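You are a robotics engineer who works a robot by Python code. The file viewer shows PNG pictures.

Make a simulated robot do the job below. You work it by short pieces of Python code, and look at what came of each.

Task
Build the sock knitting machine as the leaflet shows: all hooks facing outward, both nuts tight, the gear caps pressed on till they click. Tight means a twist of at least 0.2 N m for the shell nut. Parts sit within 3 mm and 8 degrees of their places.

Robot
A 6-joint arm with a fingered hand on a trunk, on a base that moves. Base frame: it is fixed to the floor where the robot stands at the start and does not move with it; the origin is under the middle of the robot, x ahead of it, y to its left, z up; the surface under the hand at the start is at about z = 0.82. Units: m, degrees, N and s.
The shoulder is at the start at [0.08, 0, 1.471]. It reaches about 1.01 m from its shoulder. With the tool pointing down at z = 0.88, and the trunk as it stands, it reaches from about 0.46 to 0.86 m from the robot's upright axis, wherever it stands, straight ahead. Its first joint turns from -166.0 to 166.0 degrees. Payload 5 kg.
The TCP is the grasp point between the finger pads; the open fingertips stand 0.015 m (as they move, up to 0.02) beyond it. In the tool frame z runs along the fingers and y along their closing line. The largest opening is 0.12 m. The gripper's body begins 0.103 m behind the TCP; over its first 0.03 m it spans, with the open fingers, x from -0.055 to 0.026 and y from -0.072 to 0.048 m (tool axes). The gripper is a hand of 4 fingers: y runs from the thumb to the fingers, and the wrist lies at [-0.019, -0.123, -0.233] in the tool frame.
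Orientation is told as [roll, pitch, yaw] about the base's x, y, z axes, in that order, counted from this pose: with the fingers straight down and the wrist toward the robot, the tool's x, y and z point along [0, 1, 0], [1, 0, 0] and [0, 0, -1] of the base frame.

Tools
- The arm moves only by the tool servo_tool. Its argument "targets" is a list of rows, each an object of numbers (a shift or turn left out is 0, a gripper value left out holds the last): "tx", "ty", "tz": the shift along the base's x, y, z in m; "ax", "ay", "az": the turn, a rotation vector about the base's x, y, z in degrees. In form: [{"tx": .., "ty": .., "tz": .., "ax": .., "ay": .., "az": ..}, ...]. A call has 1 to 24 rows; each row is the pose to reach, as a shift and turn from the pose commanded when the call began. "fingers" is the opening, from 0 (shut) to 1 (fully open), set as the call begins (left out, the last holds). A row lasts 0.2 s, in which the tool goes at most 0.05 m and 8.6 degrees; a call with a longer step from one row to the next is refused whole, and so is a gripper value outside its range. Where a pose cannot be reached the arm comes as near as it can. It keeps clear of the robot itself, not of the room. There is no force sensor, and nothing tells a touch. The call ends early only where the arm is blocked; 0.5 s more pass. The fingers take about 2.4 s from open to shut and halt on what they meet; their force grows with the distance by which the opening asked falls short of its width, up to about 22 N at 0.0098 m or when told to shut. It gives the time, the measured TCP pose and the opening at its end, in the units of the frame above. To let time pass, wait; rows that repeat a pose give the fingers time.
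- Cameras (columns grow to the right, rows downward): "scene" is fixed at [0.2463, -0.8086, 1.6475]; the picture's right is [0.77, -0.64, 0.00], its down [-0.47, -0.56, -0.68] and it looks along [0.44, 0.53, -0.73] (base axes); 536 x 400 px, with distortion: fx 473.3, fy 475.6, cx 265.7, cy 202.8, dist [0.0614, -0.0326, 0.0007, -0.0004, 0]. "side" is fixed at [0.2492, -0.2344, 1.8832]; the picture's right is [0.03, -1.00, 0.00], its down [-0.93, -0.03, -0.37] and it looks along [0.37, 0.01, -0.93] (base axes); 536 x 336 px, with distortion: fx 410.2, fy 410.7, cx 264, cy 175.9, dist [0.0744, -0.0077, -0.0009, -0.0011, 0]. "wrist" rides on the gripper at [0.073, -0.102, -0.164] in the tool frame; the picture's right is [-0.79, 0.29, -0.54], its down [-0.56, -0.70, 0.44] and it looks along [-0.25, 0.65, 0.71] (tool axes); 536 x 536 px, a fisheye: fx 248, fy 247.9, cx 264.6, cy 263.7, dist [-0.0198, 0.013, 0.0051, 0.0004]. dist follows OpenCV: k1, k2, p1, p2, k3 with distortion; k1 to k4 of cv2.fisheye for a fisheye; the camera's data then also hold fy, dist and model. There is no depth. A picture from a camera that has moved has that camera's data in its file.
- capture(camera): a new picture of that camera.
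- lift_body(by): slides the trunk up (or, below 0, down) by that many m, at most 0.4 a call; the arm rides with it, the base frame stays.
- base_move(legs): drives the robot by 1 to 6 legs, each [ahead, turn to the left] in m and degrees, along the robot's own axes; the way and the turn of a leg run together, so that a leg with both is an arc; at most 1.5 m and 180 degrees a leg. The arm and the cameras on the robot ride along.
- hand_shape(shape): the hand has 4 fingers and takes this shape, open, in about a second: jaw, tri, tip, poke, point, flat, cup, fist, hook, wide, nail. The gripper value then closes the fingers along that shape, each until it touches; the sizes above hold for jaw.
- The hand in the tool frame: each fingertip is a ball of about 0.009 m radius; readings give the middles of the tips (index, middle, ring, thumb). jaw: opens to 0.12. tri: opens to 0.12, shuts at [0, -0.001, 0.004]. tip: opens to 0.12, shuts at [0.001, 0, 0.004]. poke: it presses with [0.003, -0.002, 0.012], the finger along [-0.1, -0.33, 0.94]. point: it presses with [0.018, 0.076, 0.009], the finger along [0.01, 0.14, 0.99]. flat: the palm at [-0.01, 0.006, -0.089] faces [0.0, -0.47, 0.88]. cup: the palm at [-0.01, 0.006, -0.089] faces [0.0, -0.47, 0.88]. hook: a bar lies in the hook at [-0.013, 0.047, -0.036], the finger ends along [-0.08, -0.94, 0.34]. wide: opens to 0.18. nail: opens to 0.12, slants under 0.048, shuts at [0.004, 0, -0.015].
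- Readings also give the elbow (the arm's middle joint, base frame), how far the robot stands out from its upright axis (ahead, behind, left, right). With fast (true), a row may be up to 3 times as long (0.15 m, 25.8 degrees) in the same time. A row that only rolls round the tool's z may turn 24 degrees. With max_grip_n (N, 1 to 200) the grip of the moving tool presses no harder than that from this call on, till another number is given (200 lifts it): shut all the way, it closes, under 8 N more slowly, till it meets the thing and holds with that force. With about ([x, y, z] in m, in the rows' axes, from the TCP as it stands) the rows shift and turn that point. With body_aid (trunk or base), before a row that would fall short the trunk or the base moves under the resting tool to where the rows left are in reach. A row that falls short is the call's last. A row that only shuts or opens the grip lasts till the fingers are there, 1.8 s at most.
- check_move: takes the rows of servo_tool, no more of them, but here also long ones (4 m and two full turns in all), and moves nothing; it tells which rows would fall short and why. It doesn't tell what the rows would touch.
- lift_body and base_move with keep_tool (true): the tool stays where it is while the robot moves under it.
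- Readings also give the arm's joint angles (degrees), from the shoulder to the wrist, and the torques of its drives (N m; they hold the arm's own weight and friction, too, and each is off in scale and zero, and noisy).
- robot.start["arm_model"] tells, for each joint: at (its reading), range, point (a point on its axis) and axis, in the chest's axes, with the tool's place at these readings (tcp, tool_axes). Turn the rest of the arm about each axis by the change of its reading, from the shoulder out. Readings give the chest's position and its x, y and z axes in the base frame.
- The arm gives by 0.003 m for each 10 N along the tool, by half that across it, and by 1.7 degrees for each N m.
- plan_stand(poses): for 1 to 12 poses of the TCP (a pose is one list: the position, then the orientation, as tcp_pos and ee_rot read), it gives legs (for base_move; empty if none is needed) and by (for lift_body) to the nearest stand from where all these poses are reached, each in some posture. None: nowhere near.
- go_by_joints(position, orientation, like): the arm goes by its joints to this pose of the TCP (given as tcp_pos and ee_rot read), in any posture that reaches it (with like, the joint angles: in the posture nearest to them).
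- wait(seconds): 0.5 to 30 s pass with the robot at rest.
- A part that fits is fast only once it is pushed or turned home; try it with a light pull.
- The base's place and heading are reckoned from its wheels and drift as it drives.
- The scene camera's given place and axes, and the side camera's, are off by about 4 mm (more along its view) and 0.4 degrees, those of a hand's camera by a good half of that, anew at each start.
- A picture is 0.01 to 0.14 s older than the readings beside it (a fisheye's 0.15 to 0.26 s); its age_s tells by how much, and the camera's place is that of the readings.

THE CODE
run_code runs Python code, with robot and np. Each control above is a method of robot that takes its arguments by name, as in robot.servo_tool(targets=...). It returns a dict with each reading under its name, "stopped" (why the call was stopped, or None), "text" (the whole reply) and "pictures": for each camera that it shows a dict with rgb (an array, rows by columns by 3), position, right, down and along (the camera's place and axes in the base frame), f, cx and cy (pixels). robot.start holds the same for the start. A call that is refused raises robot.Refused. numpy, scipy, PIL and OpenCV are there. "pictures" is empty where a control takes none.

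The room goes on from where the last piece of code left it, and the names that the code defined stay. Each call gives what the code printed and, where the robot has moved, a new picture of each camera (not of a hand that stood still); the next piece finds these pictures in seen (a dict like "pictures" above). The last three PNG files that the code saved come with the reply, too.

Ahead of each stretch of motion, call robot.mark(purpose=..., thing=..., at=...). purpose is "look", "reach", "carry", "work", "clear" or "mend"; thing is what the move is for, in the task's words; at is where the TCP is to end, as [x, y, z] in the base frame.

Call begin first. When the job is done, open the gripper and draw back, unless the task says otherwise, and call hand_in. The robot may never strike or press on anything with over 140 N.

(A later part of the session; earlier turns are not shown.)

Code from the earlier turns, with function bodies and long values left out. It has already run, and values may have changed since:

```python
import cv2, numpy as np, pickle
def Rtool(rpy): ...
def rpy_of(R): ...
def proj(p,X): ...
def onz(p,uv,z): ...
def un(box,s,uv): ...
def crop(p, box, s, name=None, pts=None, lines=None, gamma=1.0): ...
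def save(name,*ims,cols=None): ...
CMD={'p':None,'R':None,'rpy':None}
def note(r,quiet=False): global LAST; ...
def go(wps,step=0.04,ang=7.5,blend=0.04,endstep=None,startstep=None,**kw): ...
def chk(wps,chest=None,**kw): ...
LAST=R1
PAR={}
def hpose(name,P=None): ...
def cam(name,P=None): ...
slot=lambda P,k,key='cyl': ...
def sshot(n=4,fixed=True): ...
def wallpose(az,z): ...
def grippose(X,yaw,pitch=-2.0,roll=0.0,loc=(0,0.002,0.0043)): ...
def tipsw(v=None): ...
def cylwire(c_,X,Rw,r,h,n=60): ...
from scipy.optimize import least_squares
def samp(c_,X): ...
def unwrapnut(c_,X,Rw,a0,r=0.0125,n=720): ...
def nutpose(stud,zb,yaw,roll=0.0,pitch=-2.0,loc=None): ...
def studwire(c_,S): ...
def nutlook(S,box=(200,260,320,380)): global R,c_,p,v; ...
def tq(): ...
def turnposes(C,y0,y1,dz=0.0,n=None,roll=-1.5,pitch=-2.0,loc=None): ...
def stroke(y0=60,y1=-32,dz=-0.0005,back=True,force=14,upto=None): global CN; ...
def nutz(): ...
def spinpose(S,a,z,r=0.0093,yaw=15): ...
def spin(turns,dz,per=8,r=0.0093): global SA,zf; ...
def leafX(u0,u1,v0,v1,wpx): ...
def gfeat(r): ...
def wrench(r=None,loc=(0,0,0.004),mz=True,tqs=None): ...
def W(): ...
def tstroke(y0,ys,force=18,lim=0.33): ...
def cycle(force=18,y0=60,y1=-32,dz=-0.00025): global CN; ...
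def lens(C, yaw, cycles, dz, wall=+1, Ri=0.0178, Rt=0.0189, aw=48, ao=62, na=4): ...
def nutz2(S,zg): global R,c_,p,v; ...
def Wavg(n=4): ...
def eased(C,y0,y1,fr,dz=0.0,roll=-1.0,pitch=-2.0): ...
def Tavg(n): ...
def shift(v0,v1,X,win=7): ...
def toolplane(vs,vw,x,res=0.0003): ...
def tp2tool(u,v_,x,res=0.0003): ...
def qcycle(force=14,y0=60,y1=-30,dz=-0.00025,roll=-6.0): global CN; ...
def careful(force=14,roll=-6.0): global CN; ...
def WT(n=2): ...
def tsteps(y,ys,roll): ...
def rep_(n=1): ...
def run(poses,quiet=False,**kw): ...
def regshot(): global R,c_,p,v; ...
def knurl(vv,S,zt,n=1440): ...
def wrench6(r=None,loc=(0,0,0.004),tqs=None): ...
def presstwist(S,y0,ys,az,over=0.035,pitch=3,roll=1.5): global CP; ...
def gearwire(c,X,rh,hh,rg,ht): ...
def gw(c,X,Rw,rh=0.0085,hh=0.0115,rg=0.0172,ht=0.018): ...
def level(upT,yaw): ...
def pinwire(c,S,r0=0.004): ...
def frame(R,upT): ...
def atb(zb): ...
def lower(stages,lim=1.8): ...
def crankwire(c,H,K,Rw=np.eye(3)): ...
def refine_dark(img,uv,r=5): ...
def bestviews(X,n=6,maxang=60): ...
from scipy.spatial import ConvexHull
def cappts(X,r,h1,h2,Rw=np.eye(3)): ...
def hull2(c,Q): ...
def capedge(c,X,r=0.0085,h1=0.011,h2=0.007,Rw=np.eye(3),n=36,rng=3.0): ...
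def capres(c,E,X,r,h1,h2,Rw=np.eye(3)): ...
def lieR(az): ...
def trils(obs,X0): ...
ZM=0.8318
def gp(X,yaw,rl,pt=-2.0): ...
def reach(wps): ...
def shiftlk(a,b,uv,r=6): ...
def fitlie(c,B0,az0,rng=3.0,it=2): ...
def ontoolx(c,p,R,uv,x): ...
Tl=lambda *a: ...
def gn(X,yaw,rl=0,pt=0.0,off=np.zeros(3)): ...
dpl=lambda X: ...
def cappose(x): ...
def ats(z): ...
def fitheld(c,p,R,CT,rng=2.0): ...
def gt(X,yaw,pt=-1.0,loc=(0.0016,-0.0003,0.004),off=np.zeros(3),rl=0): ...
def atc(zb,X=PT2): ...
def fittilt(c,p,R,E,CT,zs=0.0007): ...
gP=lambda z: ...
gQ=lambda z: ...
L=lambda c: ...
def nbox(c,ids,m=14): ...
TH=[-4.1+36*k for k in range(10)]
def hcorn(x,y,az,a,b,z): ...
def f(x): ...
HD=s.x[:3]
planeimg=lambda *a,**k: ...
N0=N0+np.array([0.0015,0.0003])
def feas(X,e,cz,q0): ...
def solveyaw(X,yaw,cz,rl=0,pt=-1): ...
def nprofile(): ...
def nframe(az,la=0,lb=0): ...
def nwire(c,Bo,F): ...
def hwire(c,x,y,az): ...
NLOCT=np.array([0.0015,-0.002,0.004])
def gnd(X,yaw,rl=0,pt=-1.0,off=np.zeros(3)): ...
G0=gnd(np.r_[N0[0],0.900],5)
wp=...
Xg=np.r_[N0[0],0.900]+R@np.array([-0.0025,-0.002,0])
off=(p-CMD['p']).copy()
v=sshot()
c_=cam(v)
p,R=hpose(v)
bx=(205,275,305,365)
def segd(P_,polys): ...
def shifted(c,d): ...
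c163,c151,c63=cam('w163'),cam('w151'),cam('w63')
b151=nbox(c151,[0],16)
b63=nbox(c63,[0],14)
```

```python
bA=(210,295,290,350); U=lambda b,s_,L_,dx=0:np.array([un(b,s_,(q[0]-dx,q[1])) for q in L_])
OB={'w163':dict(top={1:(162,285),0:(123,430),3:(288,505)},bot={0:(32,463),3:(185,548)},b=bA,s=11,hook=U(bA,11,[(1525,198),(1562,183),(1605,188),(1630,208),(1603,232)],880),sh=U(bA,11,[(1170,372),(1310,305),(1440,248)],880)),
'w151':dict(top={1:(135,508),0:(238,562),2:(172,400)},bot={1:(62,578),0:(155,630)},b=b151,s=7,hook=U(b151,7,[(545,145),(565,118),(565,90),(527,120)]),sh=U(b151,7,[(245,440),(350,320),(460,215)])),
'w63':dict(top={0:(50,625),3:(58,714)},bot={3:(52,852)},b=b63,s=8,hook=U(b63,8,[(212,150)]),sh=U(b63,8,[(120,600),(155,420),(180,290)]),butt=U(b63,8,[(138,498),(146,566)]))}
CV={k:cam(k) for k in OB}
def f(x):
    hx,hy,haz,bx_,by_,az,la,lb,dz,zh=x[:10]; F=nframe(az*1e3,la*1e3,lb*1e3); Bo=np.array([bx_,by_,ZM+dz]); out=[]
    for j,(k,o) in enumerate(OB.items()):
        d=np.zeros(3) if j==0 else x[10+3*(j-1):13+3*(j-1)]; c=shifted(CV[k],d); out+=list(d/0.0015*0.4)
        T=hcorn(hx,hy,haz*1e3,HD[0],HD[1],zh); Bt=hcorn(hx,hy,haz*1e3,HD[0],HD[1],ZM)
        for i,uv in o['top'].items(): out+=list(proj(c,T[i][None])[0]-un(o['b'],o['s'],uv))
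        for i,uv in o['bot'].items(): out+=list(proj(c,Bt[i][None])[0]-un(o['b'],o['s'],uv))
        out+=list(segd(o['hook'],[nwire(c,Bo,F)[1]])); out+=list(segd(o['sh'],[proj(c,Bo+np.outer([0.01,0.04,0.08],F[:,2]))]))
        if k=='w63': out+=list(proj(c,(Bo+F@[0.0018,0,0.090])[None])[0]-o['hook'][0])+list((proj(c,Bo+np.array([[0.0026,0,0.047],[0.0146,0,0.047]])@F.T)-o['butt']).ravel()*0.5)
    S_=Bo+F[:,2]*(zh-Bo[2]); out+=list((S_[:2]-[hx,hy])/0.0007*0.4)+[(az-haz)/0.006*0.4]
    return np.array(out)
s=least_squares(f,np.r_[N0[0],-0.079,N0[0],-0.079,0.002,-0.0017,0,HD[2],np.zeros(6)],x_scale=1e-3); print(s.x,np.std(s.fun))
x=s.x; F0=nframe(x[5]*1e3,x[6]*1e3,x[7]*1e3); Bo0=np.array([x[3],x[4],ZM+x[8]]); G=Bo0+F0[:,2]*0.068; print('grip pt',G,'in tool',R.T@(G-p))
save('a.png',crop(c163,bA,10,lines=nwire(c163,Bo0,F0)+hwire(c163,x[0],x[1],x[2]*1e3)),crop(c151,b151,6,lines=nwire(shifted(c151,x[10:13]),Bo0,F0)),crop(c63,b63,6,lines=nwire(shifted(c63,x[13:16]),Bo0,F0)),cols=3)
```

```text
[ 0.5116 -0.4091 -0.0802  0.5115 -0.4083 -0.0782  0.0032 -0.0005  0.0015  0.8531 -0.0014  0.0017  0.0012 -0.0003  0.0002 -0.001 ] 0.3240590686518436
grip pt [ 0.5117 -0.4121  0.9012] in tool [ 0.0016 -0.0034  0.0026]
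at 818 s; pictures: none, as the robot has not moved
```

```python
ppre,Rpre=p,R; vpre=v
run([(CMD['p']+R@np.array([0,-0.0006,0]),CMD['rpy'])],fingers=0.0,max_grip_n=4); note(robot.wait(seconds=0.5),quiet=True)
v=sshot(); c_=cam(v); p,R=hpose(v); t=tipsw(v); print(LAST['grip_width'],LAST['fingertips'],W())
bx=(210,285,300,355)
save('a.png',crop(c_,bx,8,lines=nwire(c_,p+R@Rpre.T@(Bo0-ppre),R@Rpre.T@F0)),crop(c_,bx,8))
```

```text
t 818.6 stop None tcp [0.5153, -0.4119, 0.9038] [0.1, -0.7, 4.8] err mm [-0.1  1.6 -1.7] w 0.0001 q [54.6, -1.3, 0.0, 96.8, 28.3, -70.1, -50.3] tq [0.47, 12.47, -0.09, 10.9, 0.84, 0.66, 0.07] chest z 1.5491
  TEXT: ["joints allow a turn about the tool's z of: [160.0, -110.0]"]
w164 hand-tcp mm [ 0.1 -0.8 -1.3] rot [-0.   -0.57  4.85] [ 0.1 -0.7  4.8]
0.0001 [[0.0025, 0.007, 0.0057], [-0.0116, -0.004, -0.0645], [-0.033, -0.0074, -0.0738], [0.0002, -0.0116, 0.0051]] [-0.39  0.05 -0.17  0.01]
at 820 s; pictures: scene, wrist, side, a.png
```

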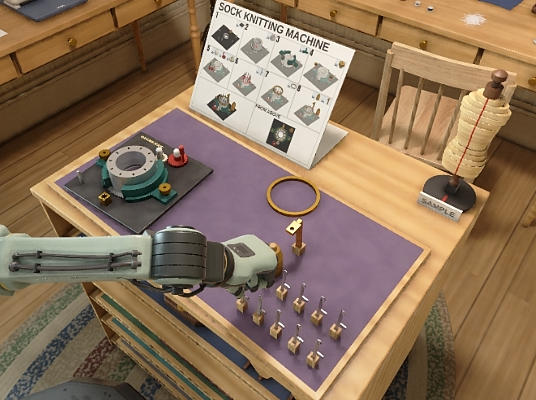

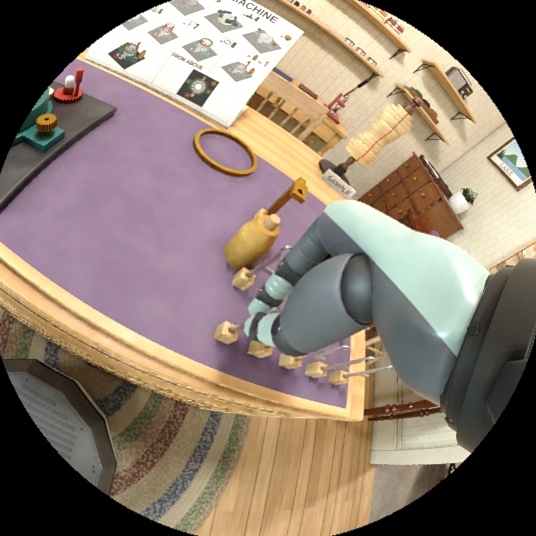

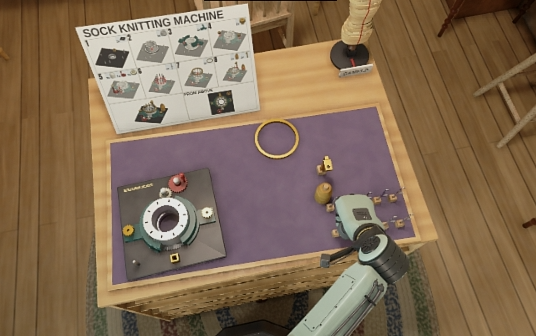

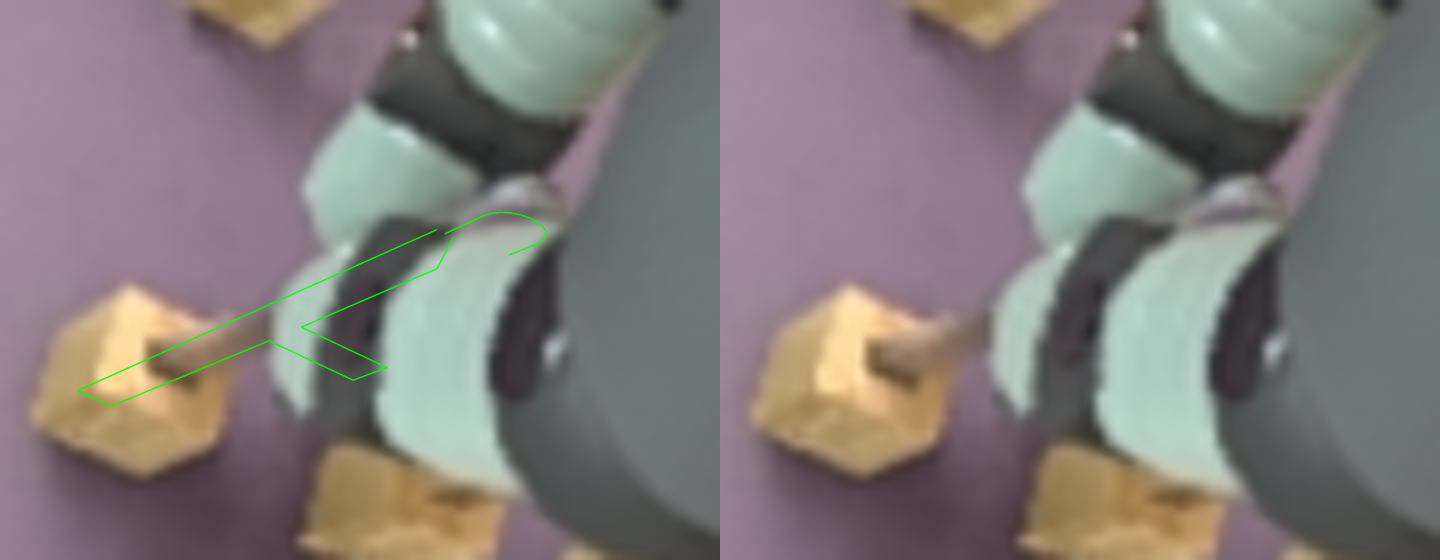

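```python
c164=c_
SL=lambda k:np.array(slot(PAR,k,'cylU'))
robot.mark(purpose='carry',thing='needle',at=[float(SL(1)[0]),float(SL(1)[1]),0.966])
run([(CMD['p']+[0,0,z],CMD['rpy']) for z in (0.004,0.011,0.02,0.03,0.04)])
v=sshot(); c_=cam(v); p,R=hpose(v); t=tipsw(v); print(LAST['grip_width'],LAST['fingertips'],W())
bx=(200,285,290,365)
save('a.png',crop(c164,bx,8),crop(c_,bx,8))
```

```text
t 821.0 stop None tcp [0.5147, -0.4122, 0.9434] [0.1, -0.7, 4.8] err mm [-0.7  1.3 -2.1] w 0.0001 q [54.6, -1.1, 0.0, 103.3, 27.3, -76.0, -47.0] tq [0.55, 12.83, -0.12, 10.37, 0.91, 0.67, 0.12] chest z 1.5491
  TEXT: ["joints allow a turn about the tool's z of: [140.0, -80.0]"]
w165 hand-tcp mm [-1.3 -2.   0.8] rot [-0.01 -0.6   4.75] [ 0.1 -0.6  4.8]
0.0001 [[0.0025, 0.007, 0.0057], [-0.0116, -0.004, -0.0645], [-0.033, -0.0074, -0.0738], [0.0002, -0.0116, 0.0051]] [ 0.48  0.1  -0.94  0.02]
at 822 s; pictures: scene, wrist, side, a.png
```

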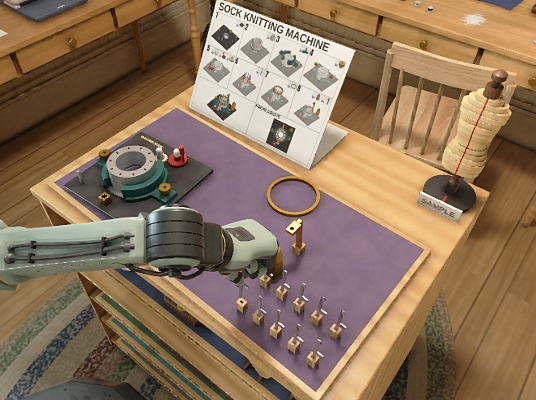

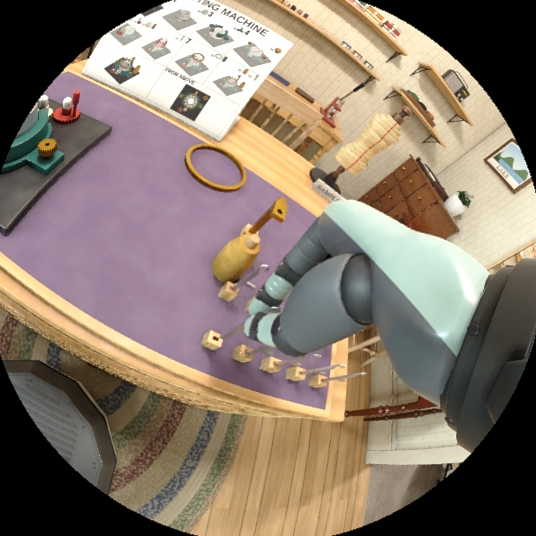

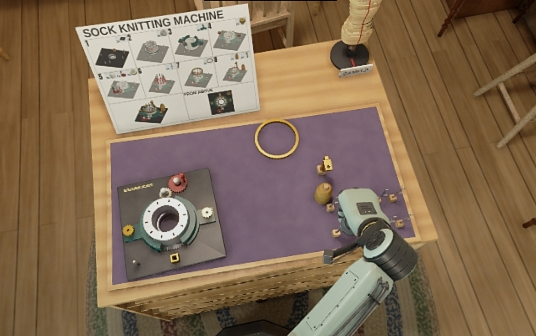

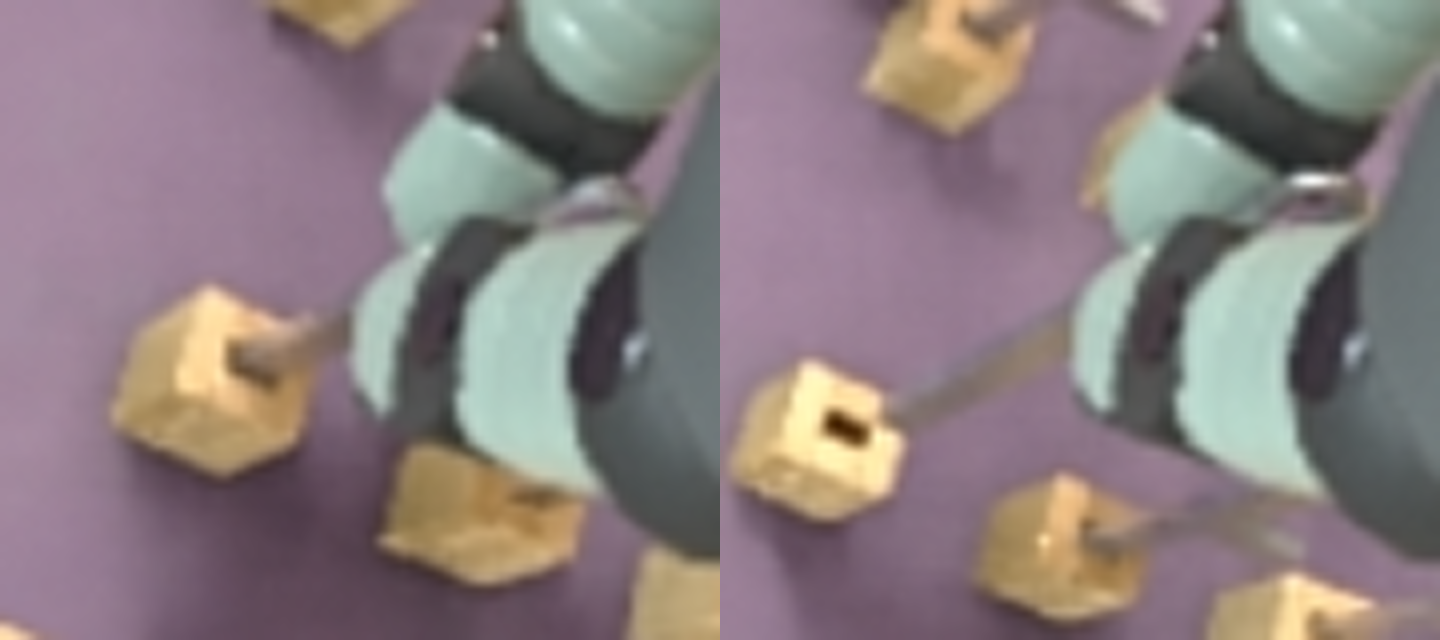

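```python
p4,R4=hpose('w164'); bx=(200,285,290,365)
def hookfit(c,p,R,hookpts,slotuv=None,tipuv=None,x0=None,zap=None):
    pass
S4=onz(c164,un(bx,8,(258,358)),0.853); ST=R4.T@(S4-p4); print('slot pt in tool',ST)
hk=U(bx,8,[(1275,212),(1300,187),(1322,182),(1350,190),(1362,208)],720); sh=U(bx,8,[(930,392),(990,358),(1060,320)],720); tipuv=un(bx,8,(884-720,421))
ZAP=(Rpre.T@(Bo0+F0[:,2]*0.090-ppre))[2]; print('apex z tool',ZAP)
def tframe(az,la,lb):   # needle frame in tool axes: u (butt), w, up
    up=np.array([np.tan(np.radians(la)),np.tan(np.radians(lb)),-1.]); up/=np.linalg.norm(up); u=np.array([np.cos(np.radians(az)),np.sin(np.radians(az)),0]); u-=up*(u@up); u/=np.linalg.norm(u); return np.c_[u,np.cross(up,u),up]
def f(x):
    Ft=tframe(x[2]*1e3,x[3]*1e3,x[4]*1e3); A=np.array([x[0],x[1],ZAP]); Bt=A-Ft[:,2]*0.090; Bo=p+R@Bt; F=R@Ft
    q=Bt+Ft[:,2]*((ST[2]-Bt[2])/Ft[2,2]); tip=Bo+F[:,2]*x[5]; g=Bt+Ft[:,2]*((0.0054-Bt[2])/Ft[2,2])
    return np.r_[segd(hk,[nwire(c_,Bo,F)[1]]),segd(sh,[proj(c_,Bo+np.outer([0.0,0.04,0.08],F[:,2]))]),(q-ST)[:2]/0.0006*0.4,proj(c_,tip[None])[0]-tipuv,(x[2]-0.173)/0.006*0.4,(g[1]+0.0023)/0.0007*0.4]
s=least_squares(f,[0,0,0.173,-0.003,0.002,0],x_scale=1e-3); x=s.x; print(x,s.fun.round(1))
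Ft=tframe(x[2]*1e3,x[3]*1e3,x[4]*1e3); Bt=np.array([x[0],x[1],ZAP])-Ft[:,2]*0.090; TIP=Bt+Ft[:,2]*x[5]; print('tip',TIP,'grip',Bt+Ft[:,2]*((0.0054-Bt[2])/Ft[2,2]))
save('a.png',crop(c_,(210,295,290,350),11,lines=nwire(c_,p+R@Bt,R@Ft)),crop(c_,(210,320,250,350),20))
```

```text
slot pt in tool [ 0.0033 -0.0019  0.0506]
apex z tool -0.019347889965734798
[-0.0004  0.0006  0.1701 -0.0025  0.0028 -0.0074] [ 1.   0.3  0.4  0.1  0.1  0.1  0.4  0.7 -0.4 -0.6 -0.3 -0.7 -0.2  1. ]
tip [ 0.0038 -0.0041  0.0779] grip [ 0.0006 -0.0006  0.0054]
at 822 s; pictures: a.png
```

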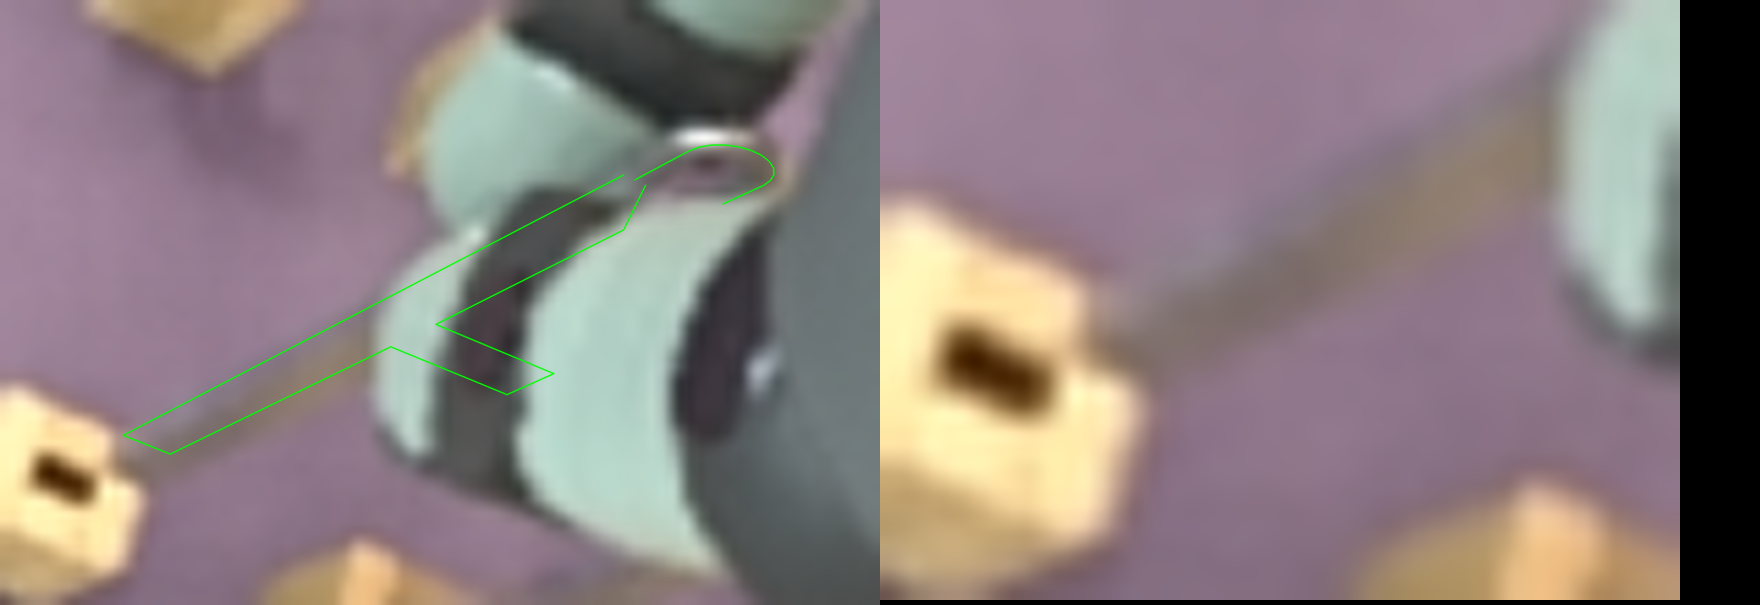

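```python
NL=0.0908
def inhand(c,p,R,hk,sh,tipuv,az0,zap,gy=-0.002,azs=6):
    def mk(x):
        Ft=tframe(x[2]*1e3,x[3]*1e3,x[4]*1e3); return np.array([x[0],x[1],zap+x[5]])-Ft[:,2]*0.090,Ft
    def f(x):
        Bt,Ft=mk(x); Bo=p+R@Bt; F=R@Ft; tip=Bo-F[:,2]*(NL-0.090); g=Bt+Ft[:,2]*((0.0054-Bt[2])/Ft[2,2])
        return np.r_[segd(hk,[nwire(c,Bo,F)[1]]) if len(hk) else [],segd(sh,[proj(c,Bo+np.outer([-0.005,0.04,0.08],F[:,2]))]) if len(sh) else [],2*(proj(c,tip[None])[0]-tipuv),(x[2]*1e3-az0)/azs*0.4,(g[1]-gy)/0.001*0.4,(g[0]-0.001)/0.0015*0.4,x[5]/0.0002*0.4]
    s=least_squares(f,[0,0,az0*1e-3,0,0,0],x_scale=1e-3); Bt,Ft=mk(s.x); TIP=Bt-Ft[:,2]*(NL-0.090)
    print('inhand',(s.x*1e3).round(1),'rms',np.std(s.fun).round(2),'tip',(TIP*1e3).round(1),'grip',((Bt+Ft[:,2]*((0.0054-Bt[2])/Ft[2,2]))*1e3).round(1)); return Bt,Ft,TIP
tipuv=np.array(un((210,320,250,350),20,(1112-880,345)))
Bt,Ft,TIP=inhand(c_,p,R,hk,sh,tipuv,173,ZAP)
def nrpy(Ft,th):
    Rw=nframe(th)@Ft.T; return np.array(rpy_of(Rw))
e0=nrpy(Ft,TH[1]); print(e0)
def atn(X,e=None,off=np.zeros(3)):
    e=e0 if e is None else e; return (np.array(X)-Rtool(e)@TIP-off,e)
S=SL(1)
wp=[(np.array([0.518,-0.385,0.985]),np.array([0,-1,8])),atn(S+[0,-0.03,0.016],e0-[0,0,10]),atn(S+[0,0,0.004])]
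print(chk(wp+[atn(S-[0,0,0.012])]),reach(wp+[atn(S-[0,0,0.012])]))
```

```text
inhand [ -0.5   0.8 170.5  -3.2   4.4  -0. ] rms 0.46 tip [ 4.5 -6.2 71. ] grip [ 0.9 -1.1  5.4]
[ -3.1883  -4.4003 112.6677]
rows 18 max ik err 0.0 qmin [   0.   -2.    0.   77.   27. -101.  -94.] qmax [ 54.  20.   0. 112.  42. -78. -46.] max dq 4.9
True ok
at 822 s; pictures: scene, wrist, side
```

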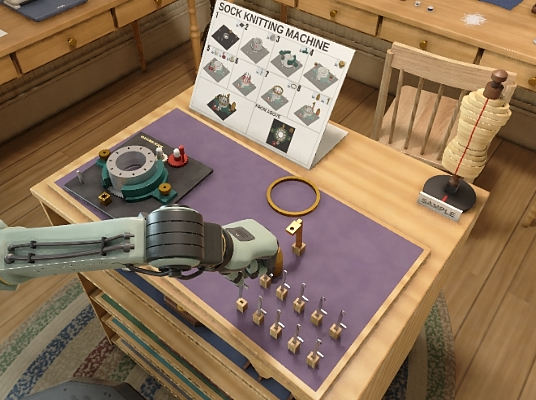

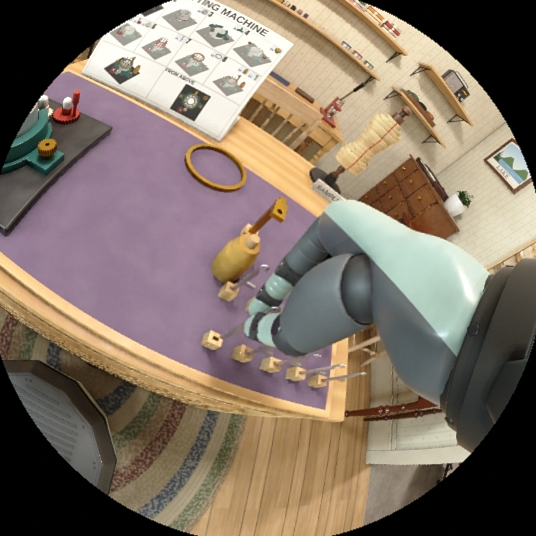

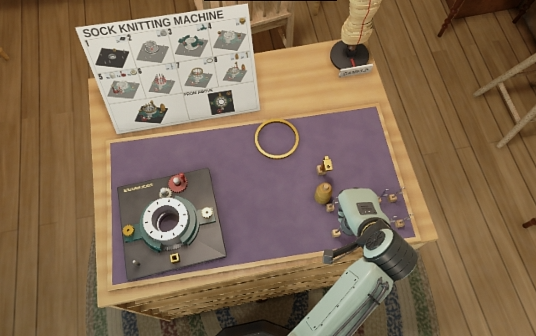

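```python
go(wp,startstep=0.015,endstep=0.005,blend=0.012)
regshot(); print(LAST['grip_width'],LAST['fingertips'],W(),p-CMD['p'])
def slotwire(c,k,a=0.0033,b=0.0016):
    th=np.radians(TH[k]); u=np.array([np.cos(th),np.sin(th),0]); w=np.array([-u[1],u[0],0]); S=SL(k); return proj(c,np.array([S+sa*a*u+sb*b*w for sa,sb in [(-1,-1),(-1,1),(1,1),(1,-1),(-1,-1)]]))
def showtip(k,s=18,r=20,name='a.png'):
    u=np.round(proj(c_,(p+R@TIP)[None])[0]).astype(int); b=(u[0]-r,u[1]-r,u[0]+r,u[1]+r); print('box',b,'x',s)
    save(name,crop(c_,b,s,lines=nwire(c_,p+R@TIP,R@Ft)+[slotwire(c_,k)]),crop(c_,b,s)); return b
bx=showtip(1); print((p+R@TIP-S)*1e3)
```

```text
t 825.6 stop None tcp [0.562, 0.0464, 0.9785] [-3.1, -4.2, 112.4] err mm [ 0.4  1.4 -1.5] w 0.0001 q [-0.1, 20.4, 0.0, 79.8, 42.1, -101.4, -92.3] tq [0.06, 20.98, -0.27, 8.92, 1.05, -0.18, 0.08] chest z 1.5491
  TEXT: ["joints allow a turn about the tool's z of: [190.0, -30.0]"]
w166 hand-tcp mm [-1.7  0.4  0.4] rot [ -3.22  -4.11 112.24] [ -3.1  -4.2 112.3]
0.0001 [[0.0025, 0.007, 0.0057], [-0.0116, -0.004, -0.0645], [-0.033, -0.0074, -0.0738], [0.0, -0.0102, 0.0027]] [ 0.23 -0.15 -0.04 -0.08] [ 0.0003  0.0018 -0.0011]
box (np.int64(201), np.int64(316), np.int64(241), np.int64(356)) x 18
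[0.5913 1.4862 2.9258]
at 826 s; pictures: scene, wrist, side, a.png
```

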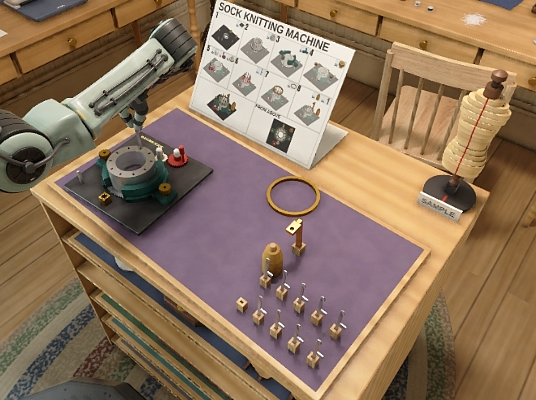

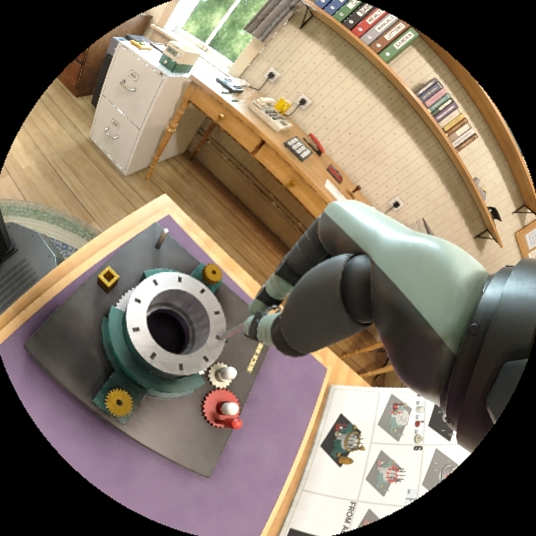

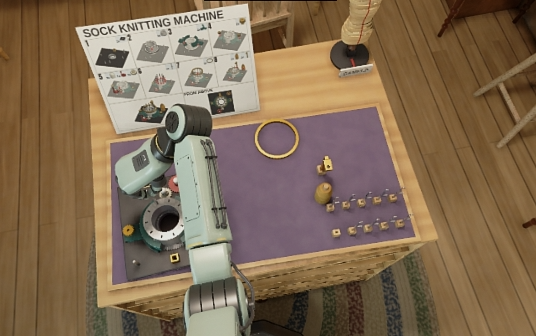

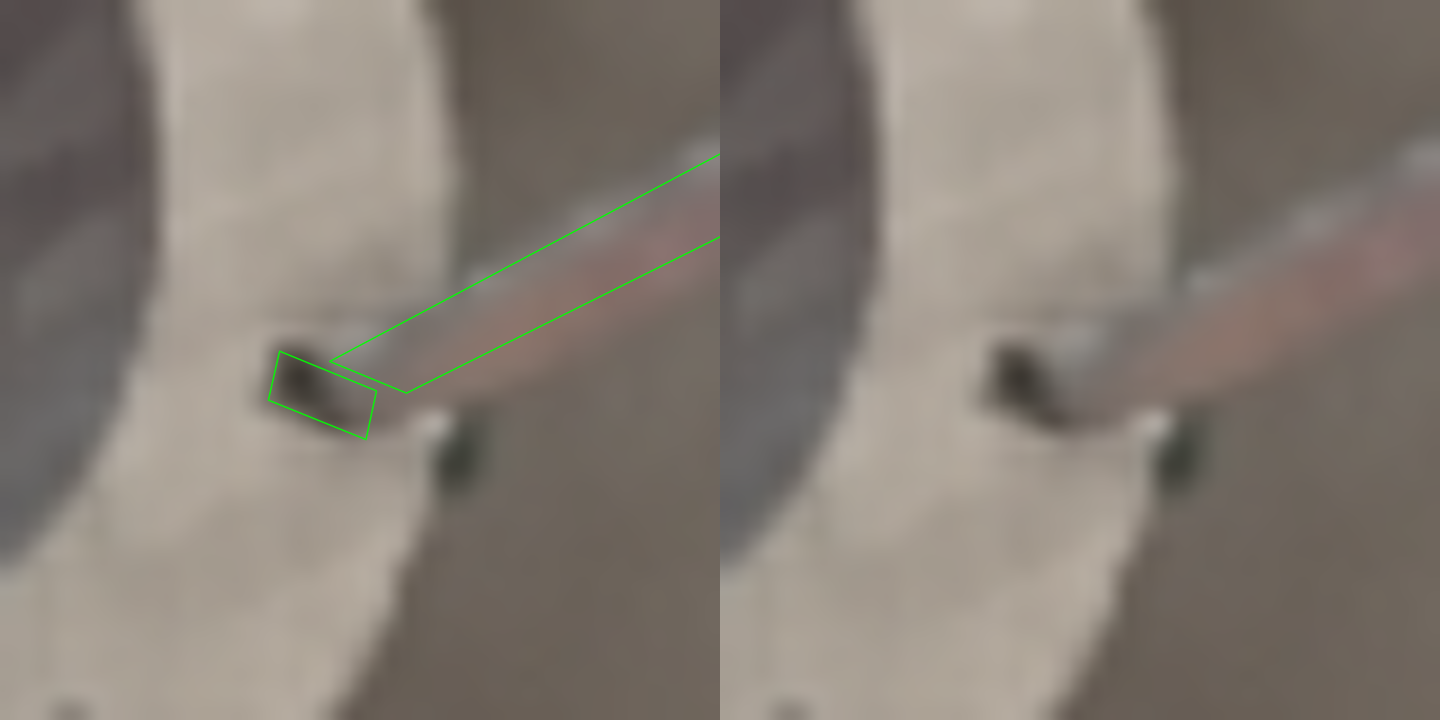

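```python
def boxwire(c,T,F,a=0.0027,b=0.0011,h=0.035):
    Q=np.array([[sa*a,sb*b,z] for z in (0,h) for sa,sb in [(-1,-1),(-1,1),(1,1),(1,-1)]])@F.T+T; u=proj(c,Q); hh=ConvexHull(u); return [u[np.r_[hh.vertices,hh.vertices[0]]]]
def settip(uv):
    global TIP
    X=onz(c_,np.array(uv,float),(p+R@TIP)[2]); d=R.T@(X-p)-TIP; TIP=TIP+d; print('tip moved',(d*1e3).round(1),'tip-slot',((p+R@TIP-S)*1e3).round(1))
def showtip(k,s=24,r=15,name='a.png',gamma=1.0):
    u=np.round(proj(c_,(p+R@TIP)[None])[0]).astype(int); b=(int(u[0]-r+3),int(u[1]-r),int(u[0]+r+3),int(u[1]+r)); print('box',b,'x',s,'tip-slot',((p+R@TIP-S)*1e3).round(1))
    save(name,crop(c_,b,s,lines=boxwire(c_,p+R@TIP,R@Ft)+[slotwire(c_,k)],gamma=gamma),crop(c_,b,s,gamma=gamma)); return b
settip(un(bx,18,(345,390))); bx=showtip(1)
save('b.png',crop(cam('w165'),(255,295,290,325),16),crop(c_,(255,295,290,325),16))
```

```text
tip moved [ 1.  -1.5 -0.2] tip-slot [ 0.3 -0.3  2.9]
box (208, 322, 238, 352) x 24 tip-slot [ 0.3 -0.3  2.9]
at 826 s; pictures: a.png, b.png
```

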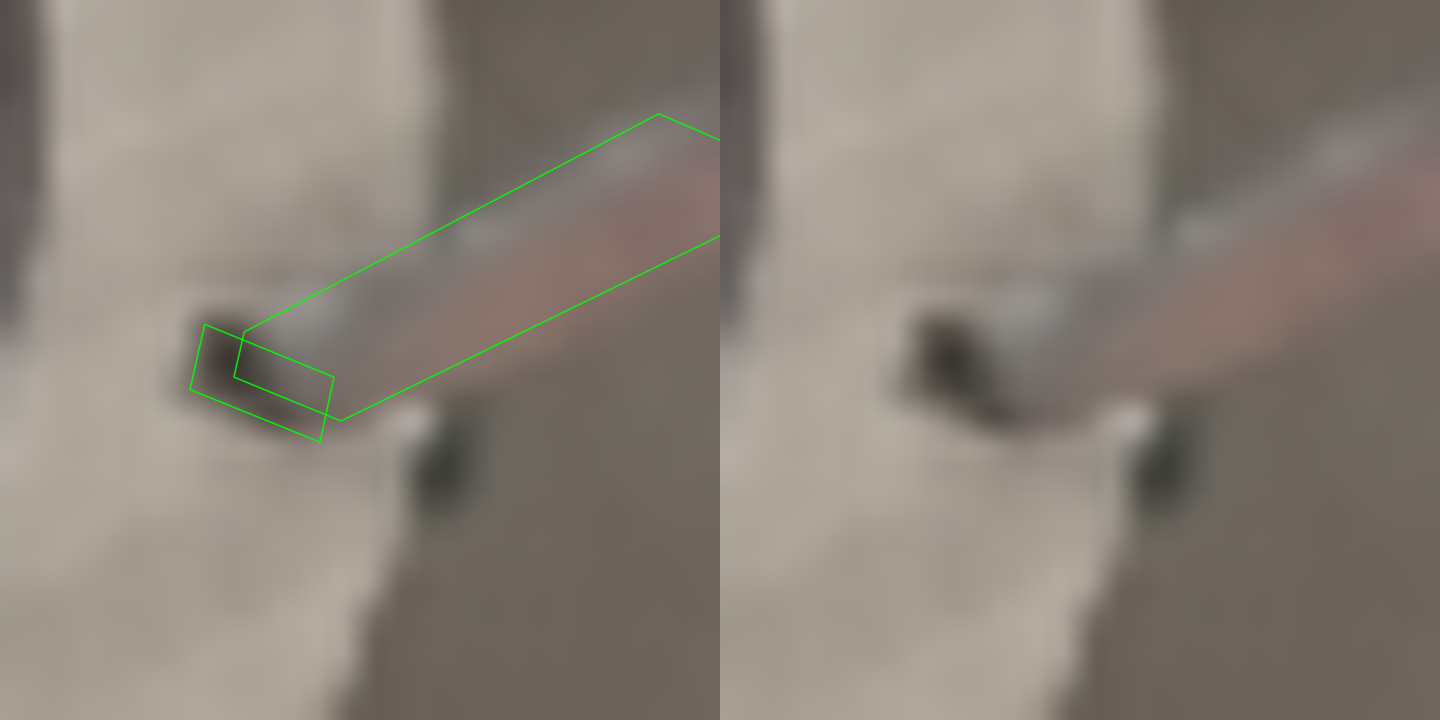

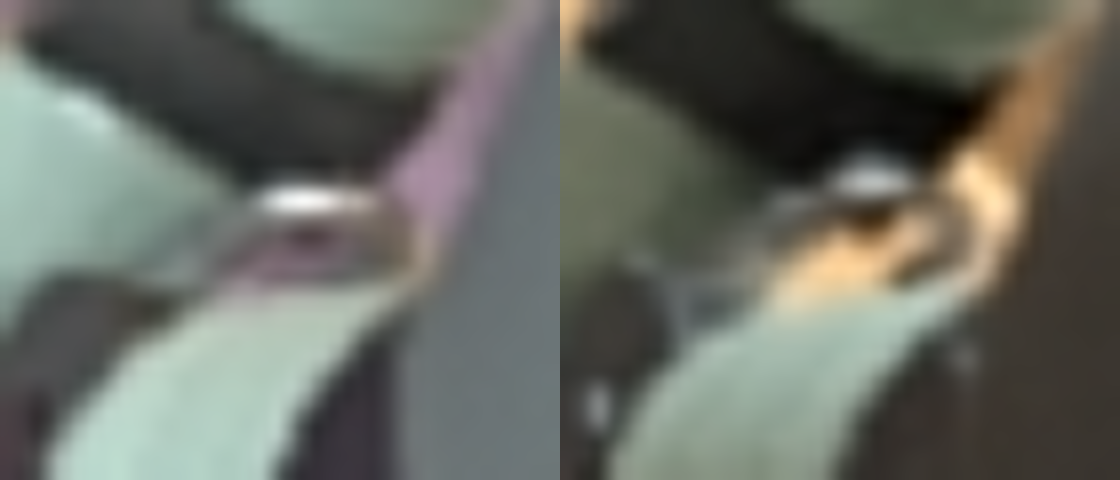

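```python
APX=Bt+Ft[:,2]*0.090+np.array([0,0.0009,0]); up=(APX-TIP)/np.linalg.norm(APX-TIP); Ft=tframe(170.5,np.degrees(np.arctan2(up[0],-up[2])),np.degrees(np.arctan2(up[1],-up[2])))
def tipcmd(X,e):
    # command that brings the tip to X with commanded orientation e, given the present hand/command offsets
    dR=R@Rtool(CMD['rpy']).T; return (np.array(X)-dR@Rtool(e)@TIP-(p-CMD['p']),np.array(e))
dR=R@Rtool(CMD['rpy']).T; e0=np.array(rpy_of(dR.T@nframe(TH[1])@Ft.T)); print(e0,CMD['rpy'])
run([tipcmd(S+[0,0,0.002],e0),tipcmd(S+[0,0,0.0008],e0)],quiet=True)
regshot(); print(LAST['fingertips'],W()); bx=showtip(1)
```

```text
[ -3.7241  -6.2559 113.0713] [ -3.1883  -4.4003 112.6677]
w167 hand-tcp mm [-0.7 -0.8  0.1] rot [ -3.85  -6.09 112.33] [ -3.7  -6.3 112.4]
[[0.0025, 0.007, 0.0057], [-0.0116, -0.004, -0.0645], [-0.033, -0.0074, -0.0738], [0.0, -0.0102, 0.0027]] [ 0.15 -0.29 -0.19 -0.08]
box (208, 322, 238, 352) x 24 tip-slot [-0.4 -1.   0.7]
at 827 s; pictures: scene, wrist, side, a.png
```

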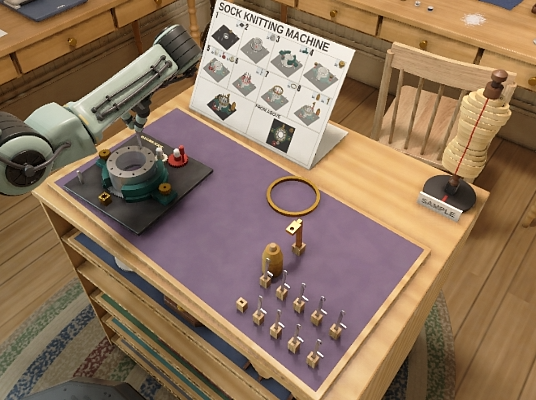

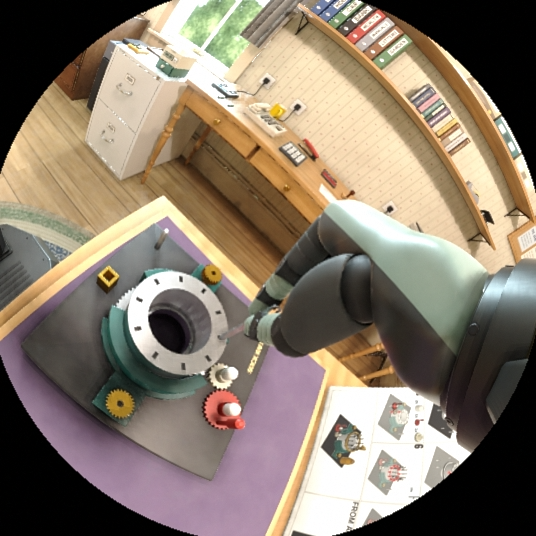

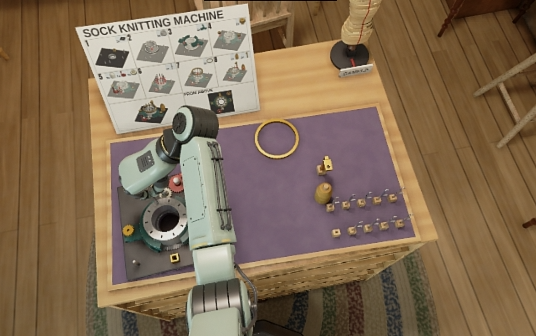

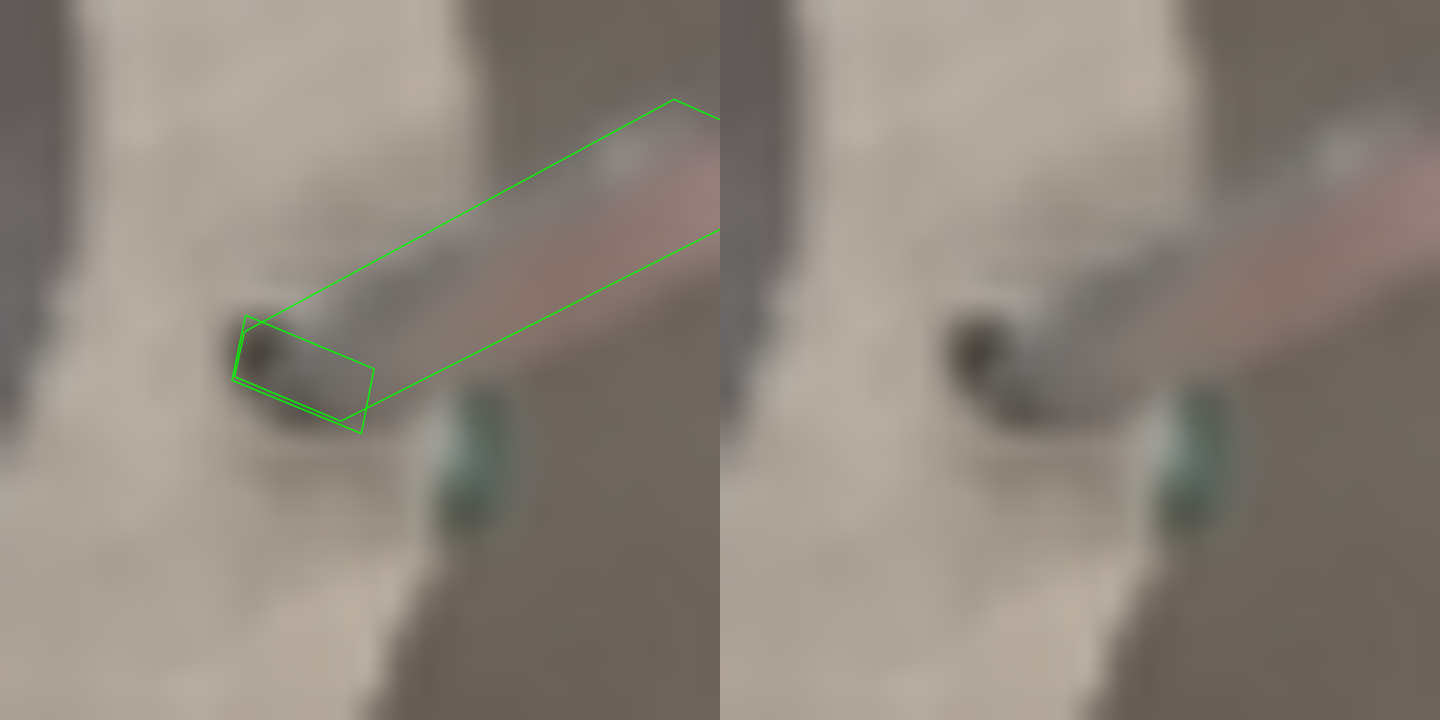

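```python
import inspect
regshot()
print(v, p, W())
showtip(1,name='a.png')
save('b.png', crop(c_,(150,230,350,430),4))
```

```text
w168 hand-tcp mm [-0.7 -0.8 -0. ] rot [ -3.85  -6.09 112.33] [ -3.7  -6.3 112.4]
w168 [0.5616 0.0434 0.977 ] [ 0.18 -0.35 -0.45 -0.07]
box (208, 322, 238, 352) x 24 tip-slot [-0.4 -1.   0.9]
at 828 s; pictures: scene, wrist, side, a.png, b.png
```

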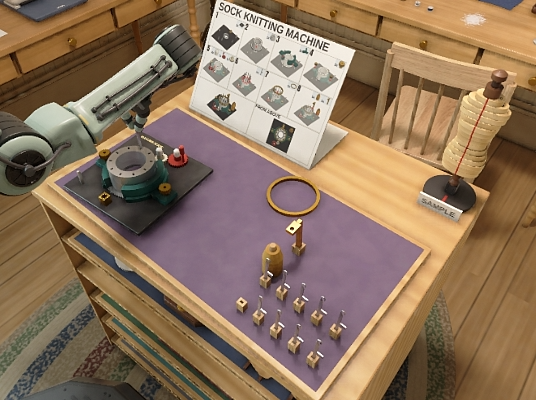

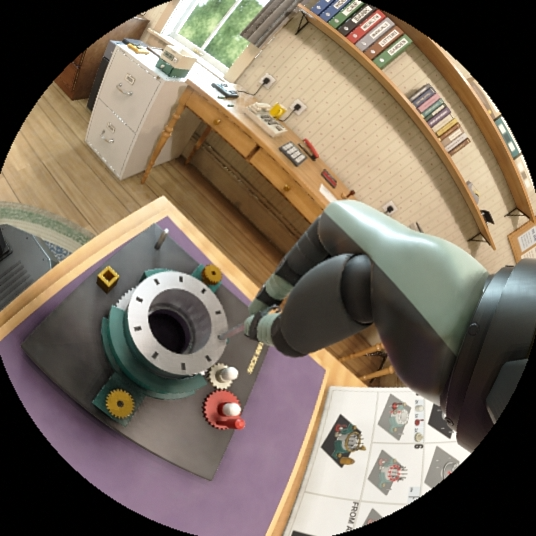

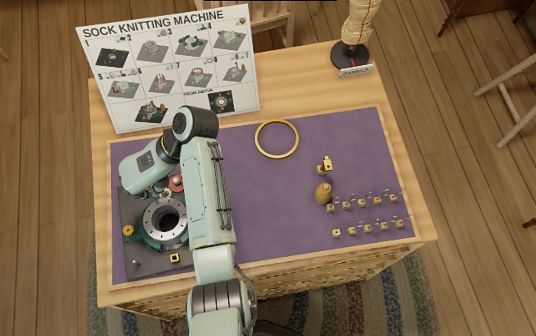

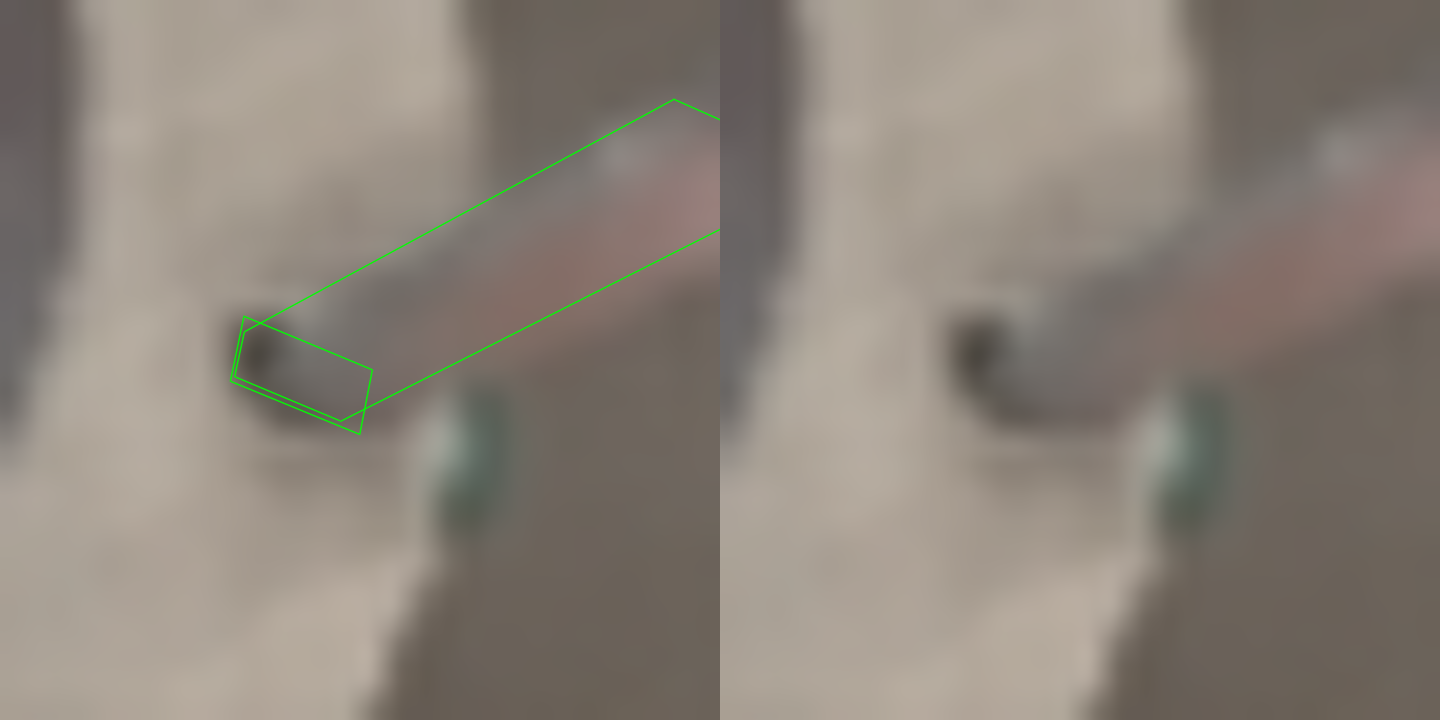

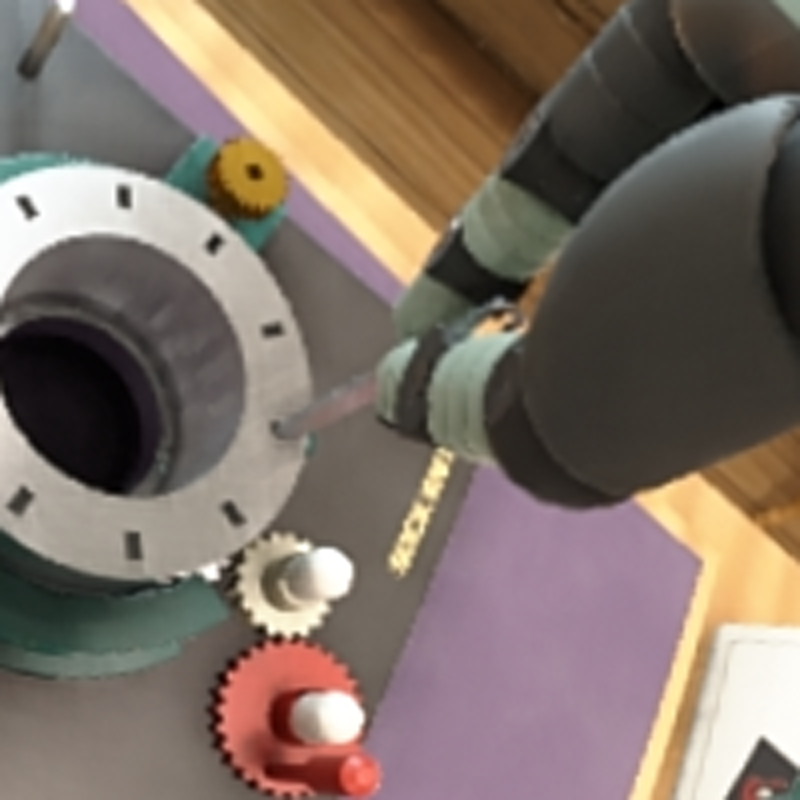

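```python
cprev=c_
rad=lambda k: np.array([np.cos(np.radians(TH[k])),np.sin(np.radians(TH[k])),0])
tan_=lambda k: np.array([-np.sin(np.radians(TH[k])),np.cos(np.radians(TH[k])),0])
robot.mark(purpose='carry',thing='needle',at=[0.561,0.043,0.965])
P=CMD['p']-0.0007*rad(1)
run([(P+[0,0,0.0003],e0),(P+[0,0,-0.001],e0),(P+[0,0,-0.0035],e0)])
regshot(); print(W()); showtip(1,name='a.png')
save('b.png', crop(cprev,(240,285,300,345),12), crop(c_,(240,285,300,345),12))
```

```text
t 828.9 stop None tcp [0.5605, 0.044, 0.9739] [-3.7, -6.3, 112.4] err mm [-0.5  1.5 -0.6] w 0.0001 q [1.2, 19.9, 0.0, 78.6, 44.0, -100.7, -94.2] tq [-0.07, 21.72, -0.11, 9.16, 1.2, -0.02, 0.05] chest z 1.5491
  TEXT: ["joints allow a turn about the tool's z of: [190.0, -40.0]"]
w169 hand-tcp mm [-0.5 -2.7 -0.9] rot [ -3.8   -6.18 112.41] [ -3.7  -6.3 112.4]
[ 0.12 -0.64  0.16 -0.1 ]
box (208, 322, 238, 352) x 24 tip-slot [-0.5 -1.3 -2.7]
at 829 s; pictures: scene, wrist, side, a.png, b.png
```

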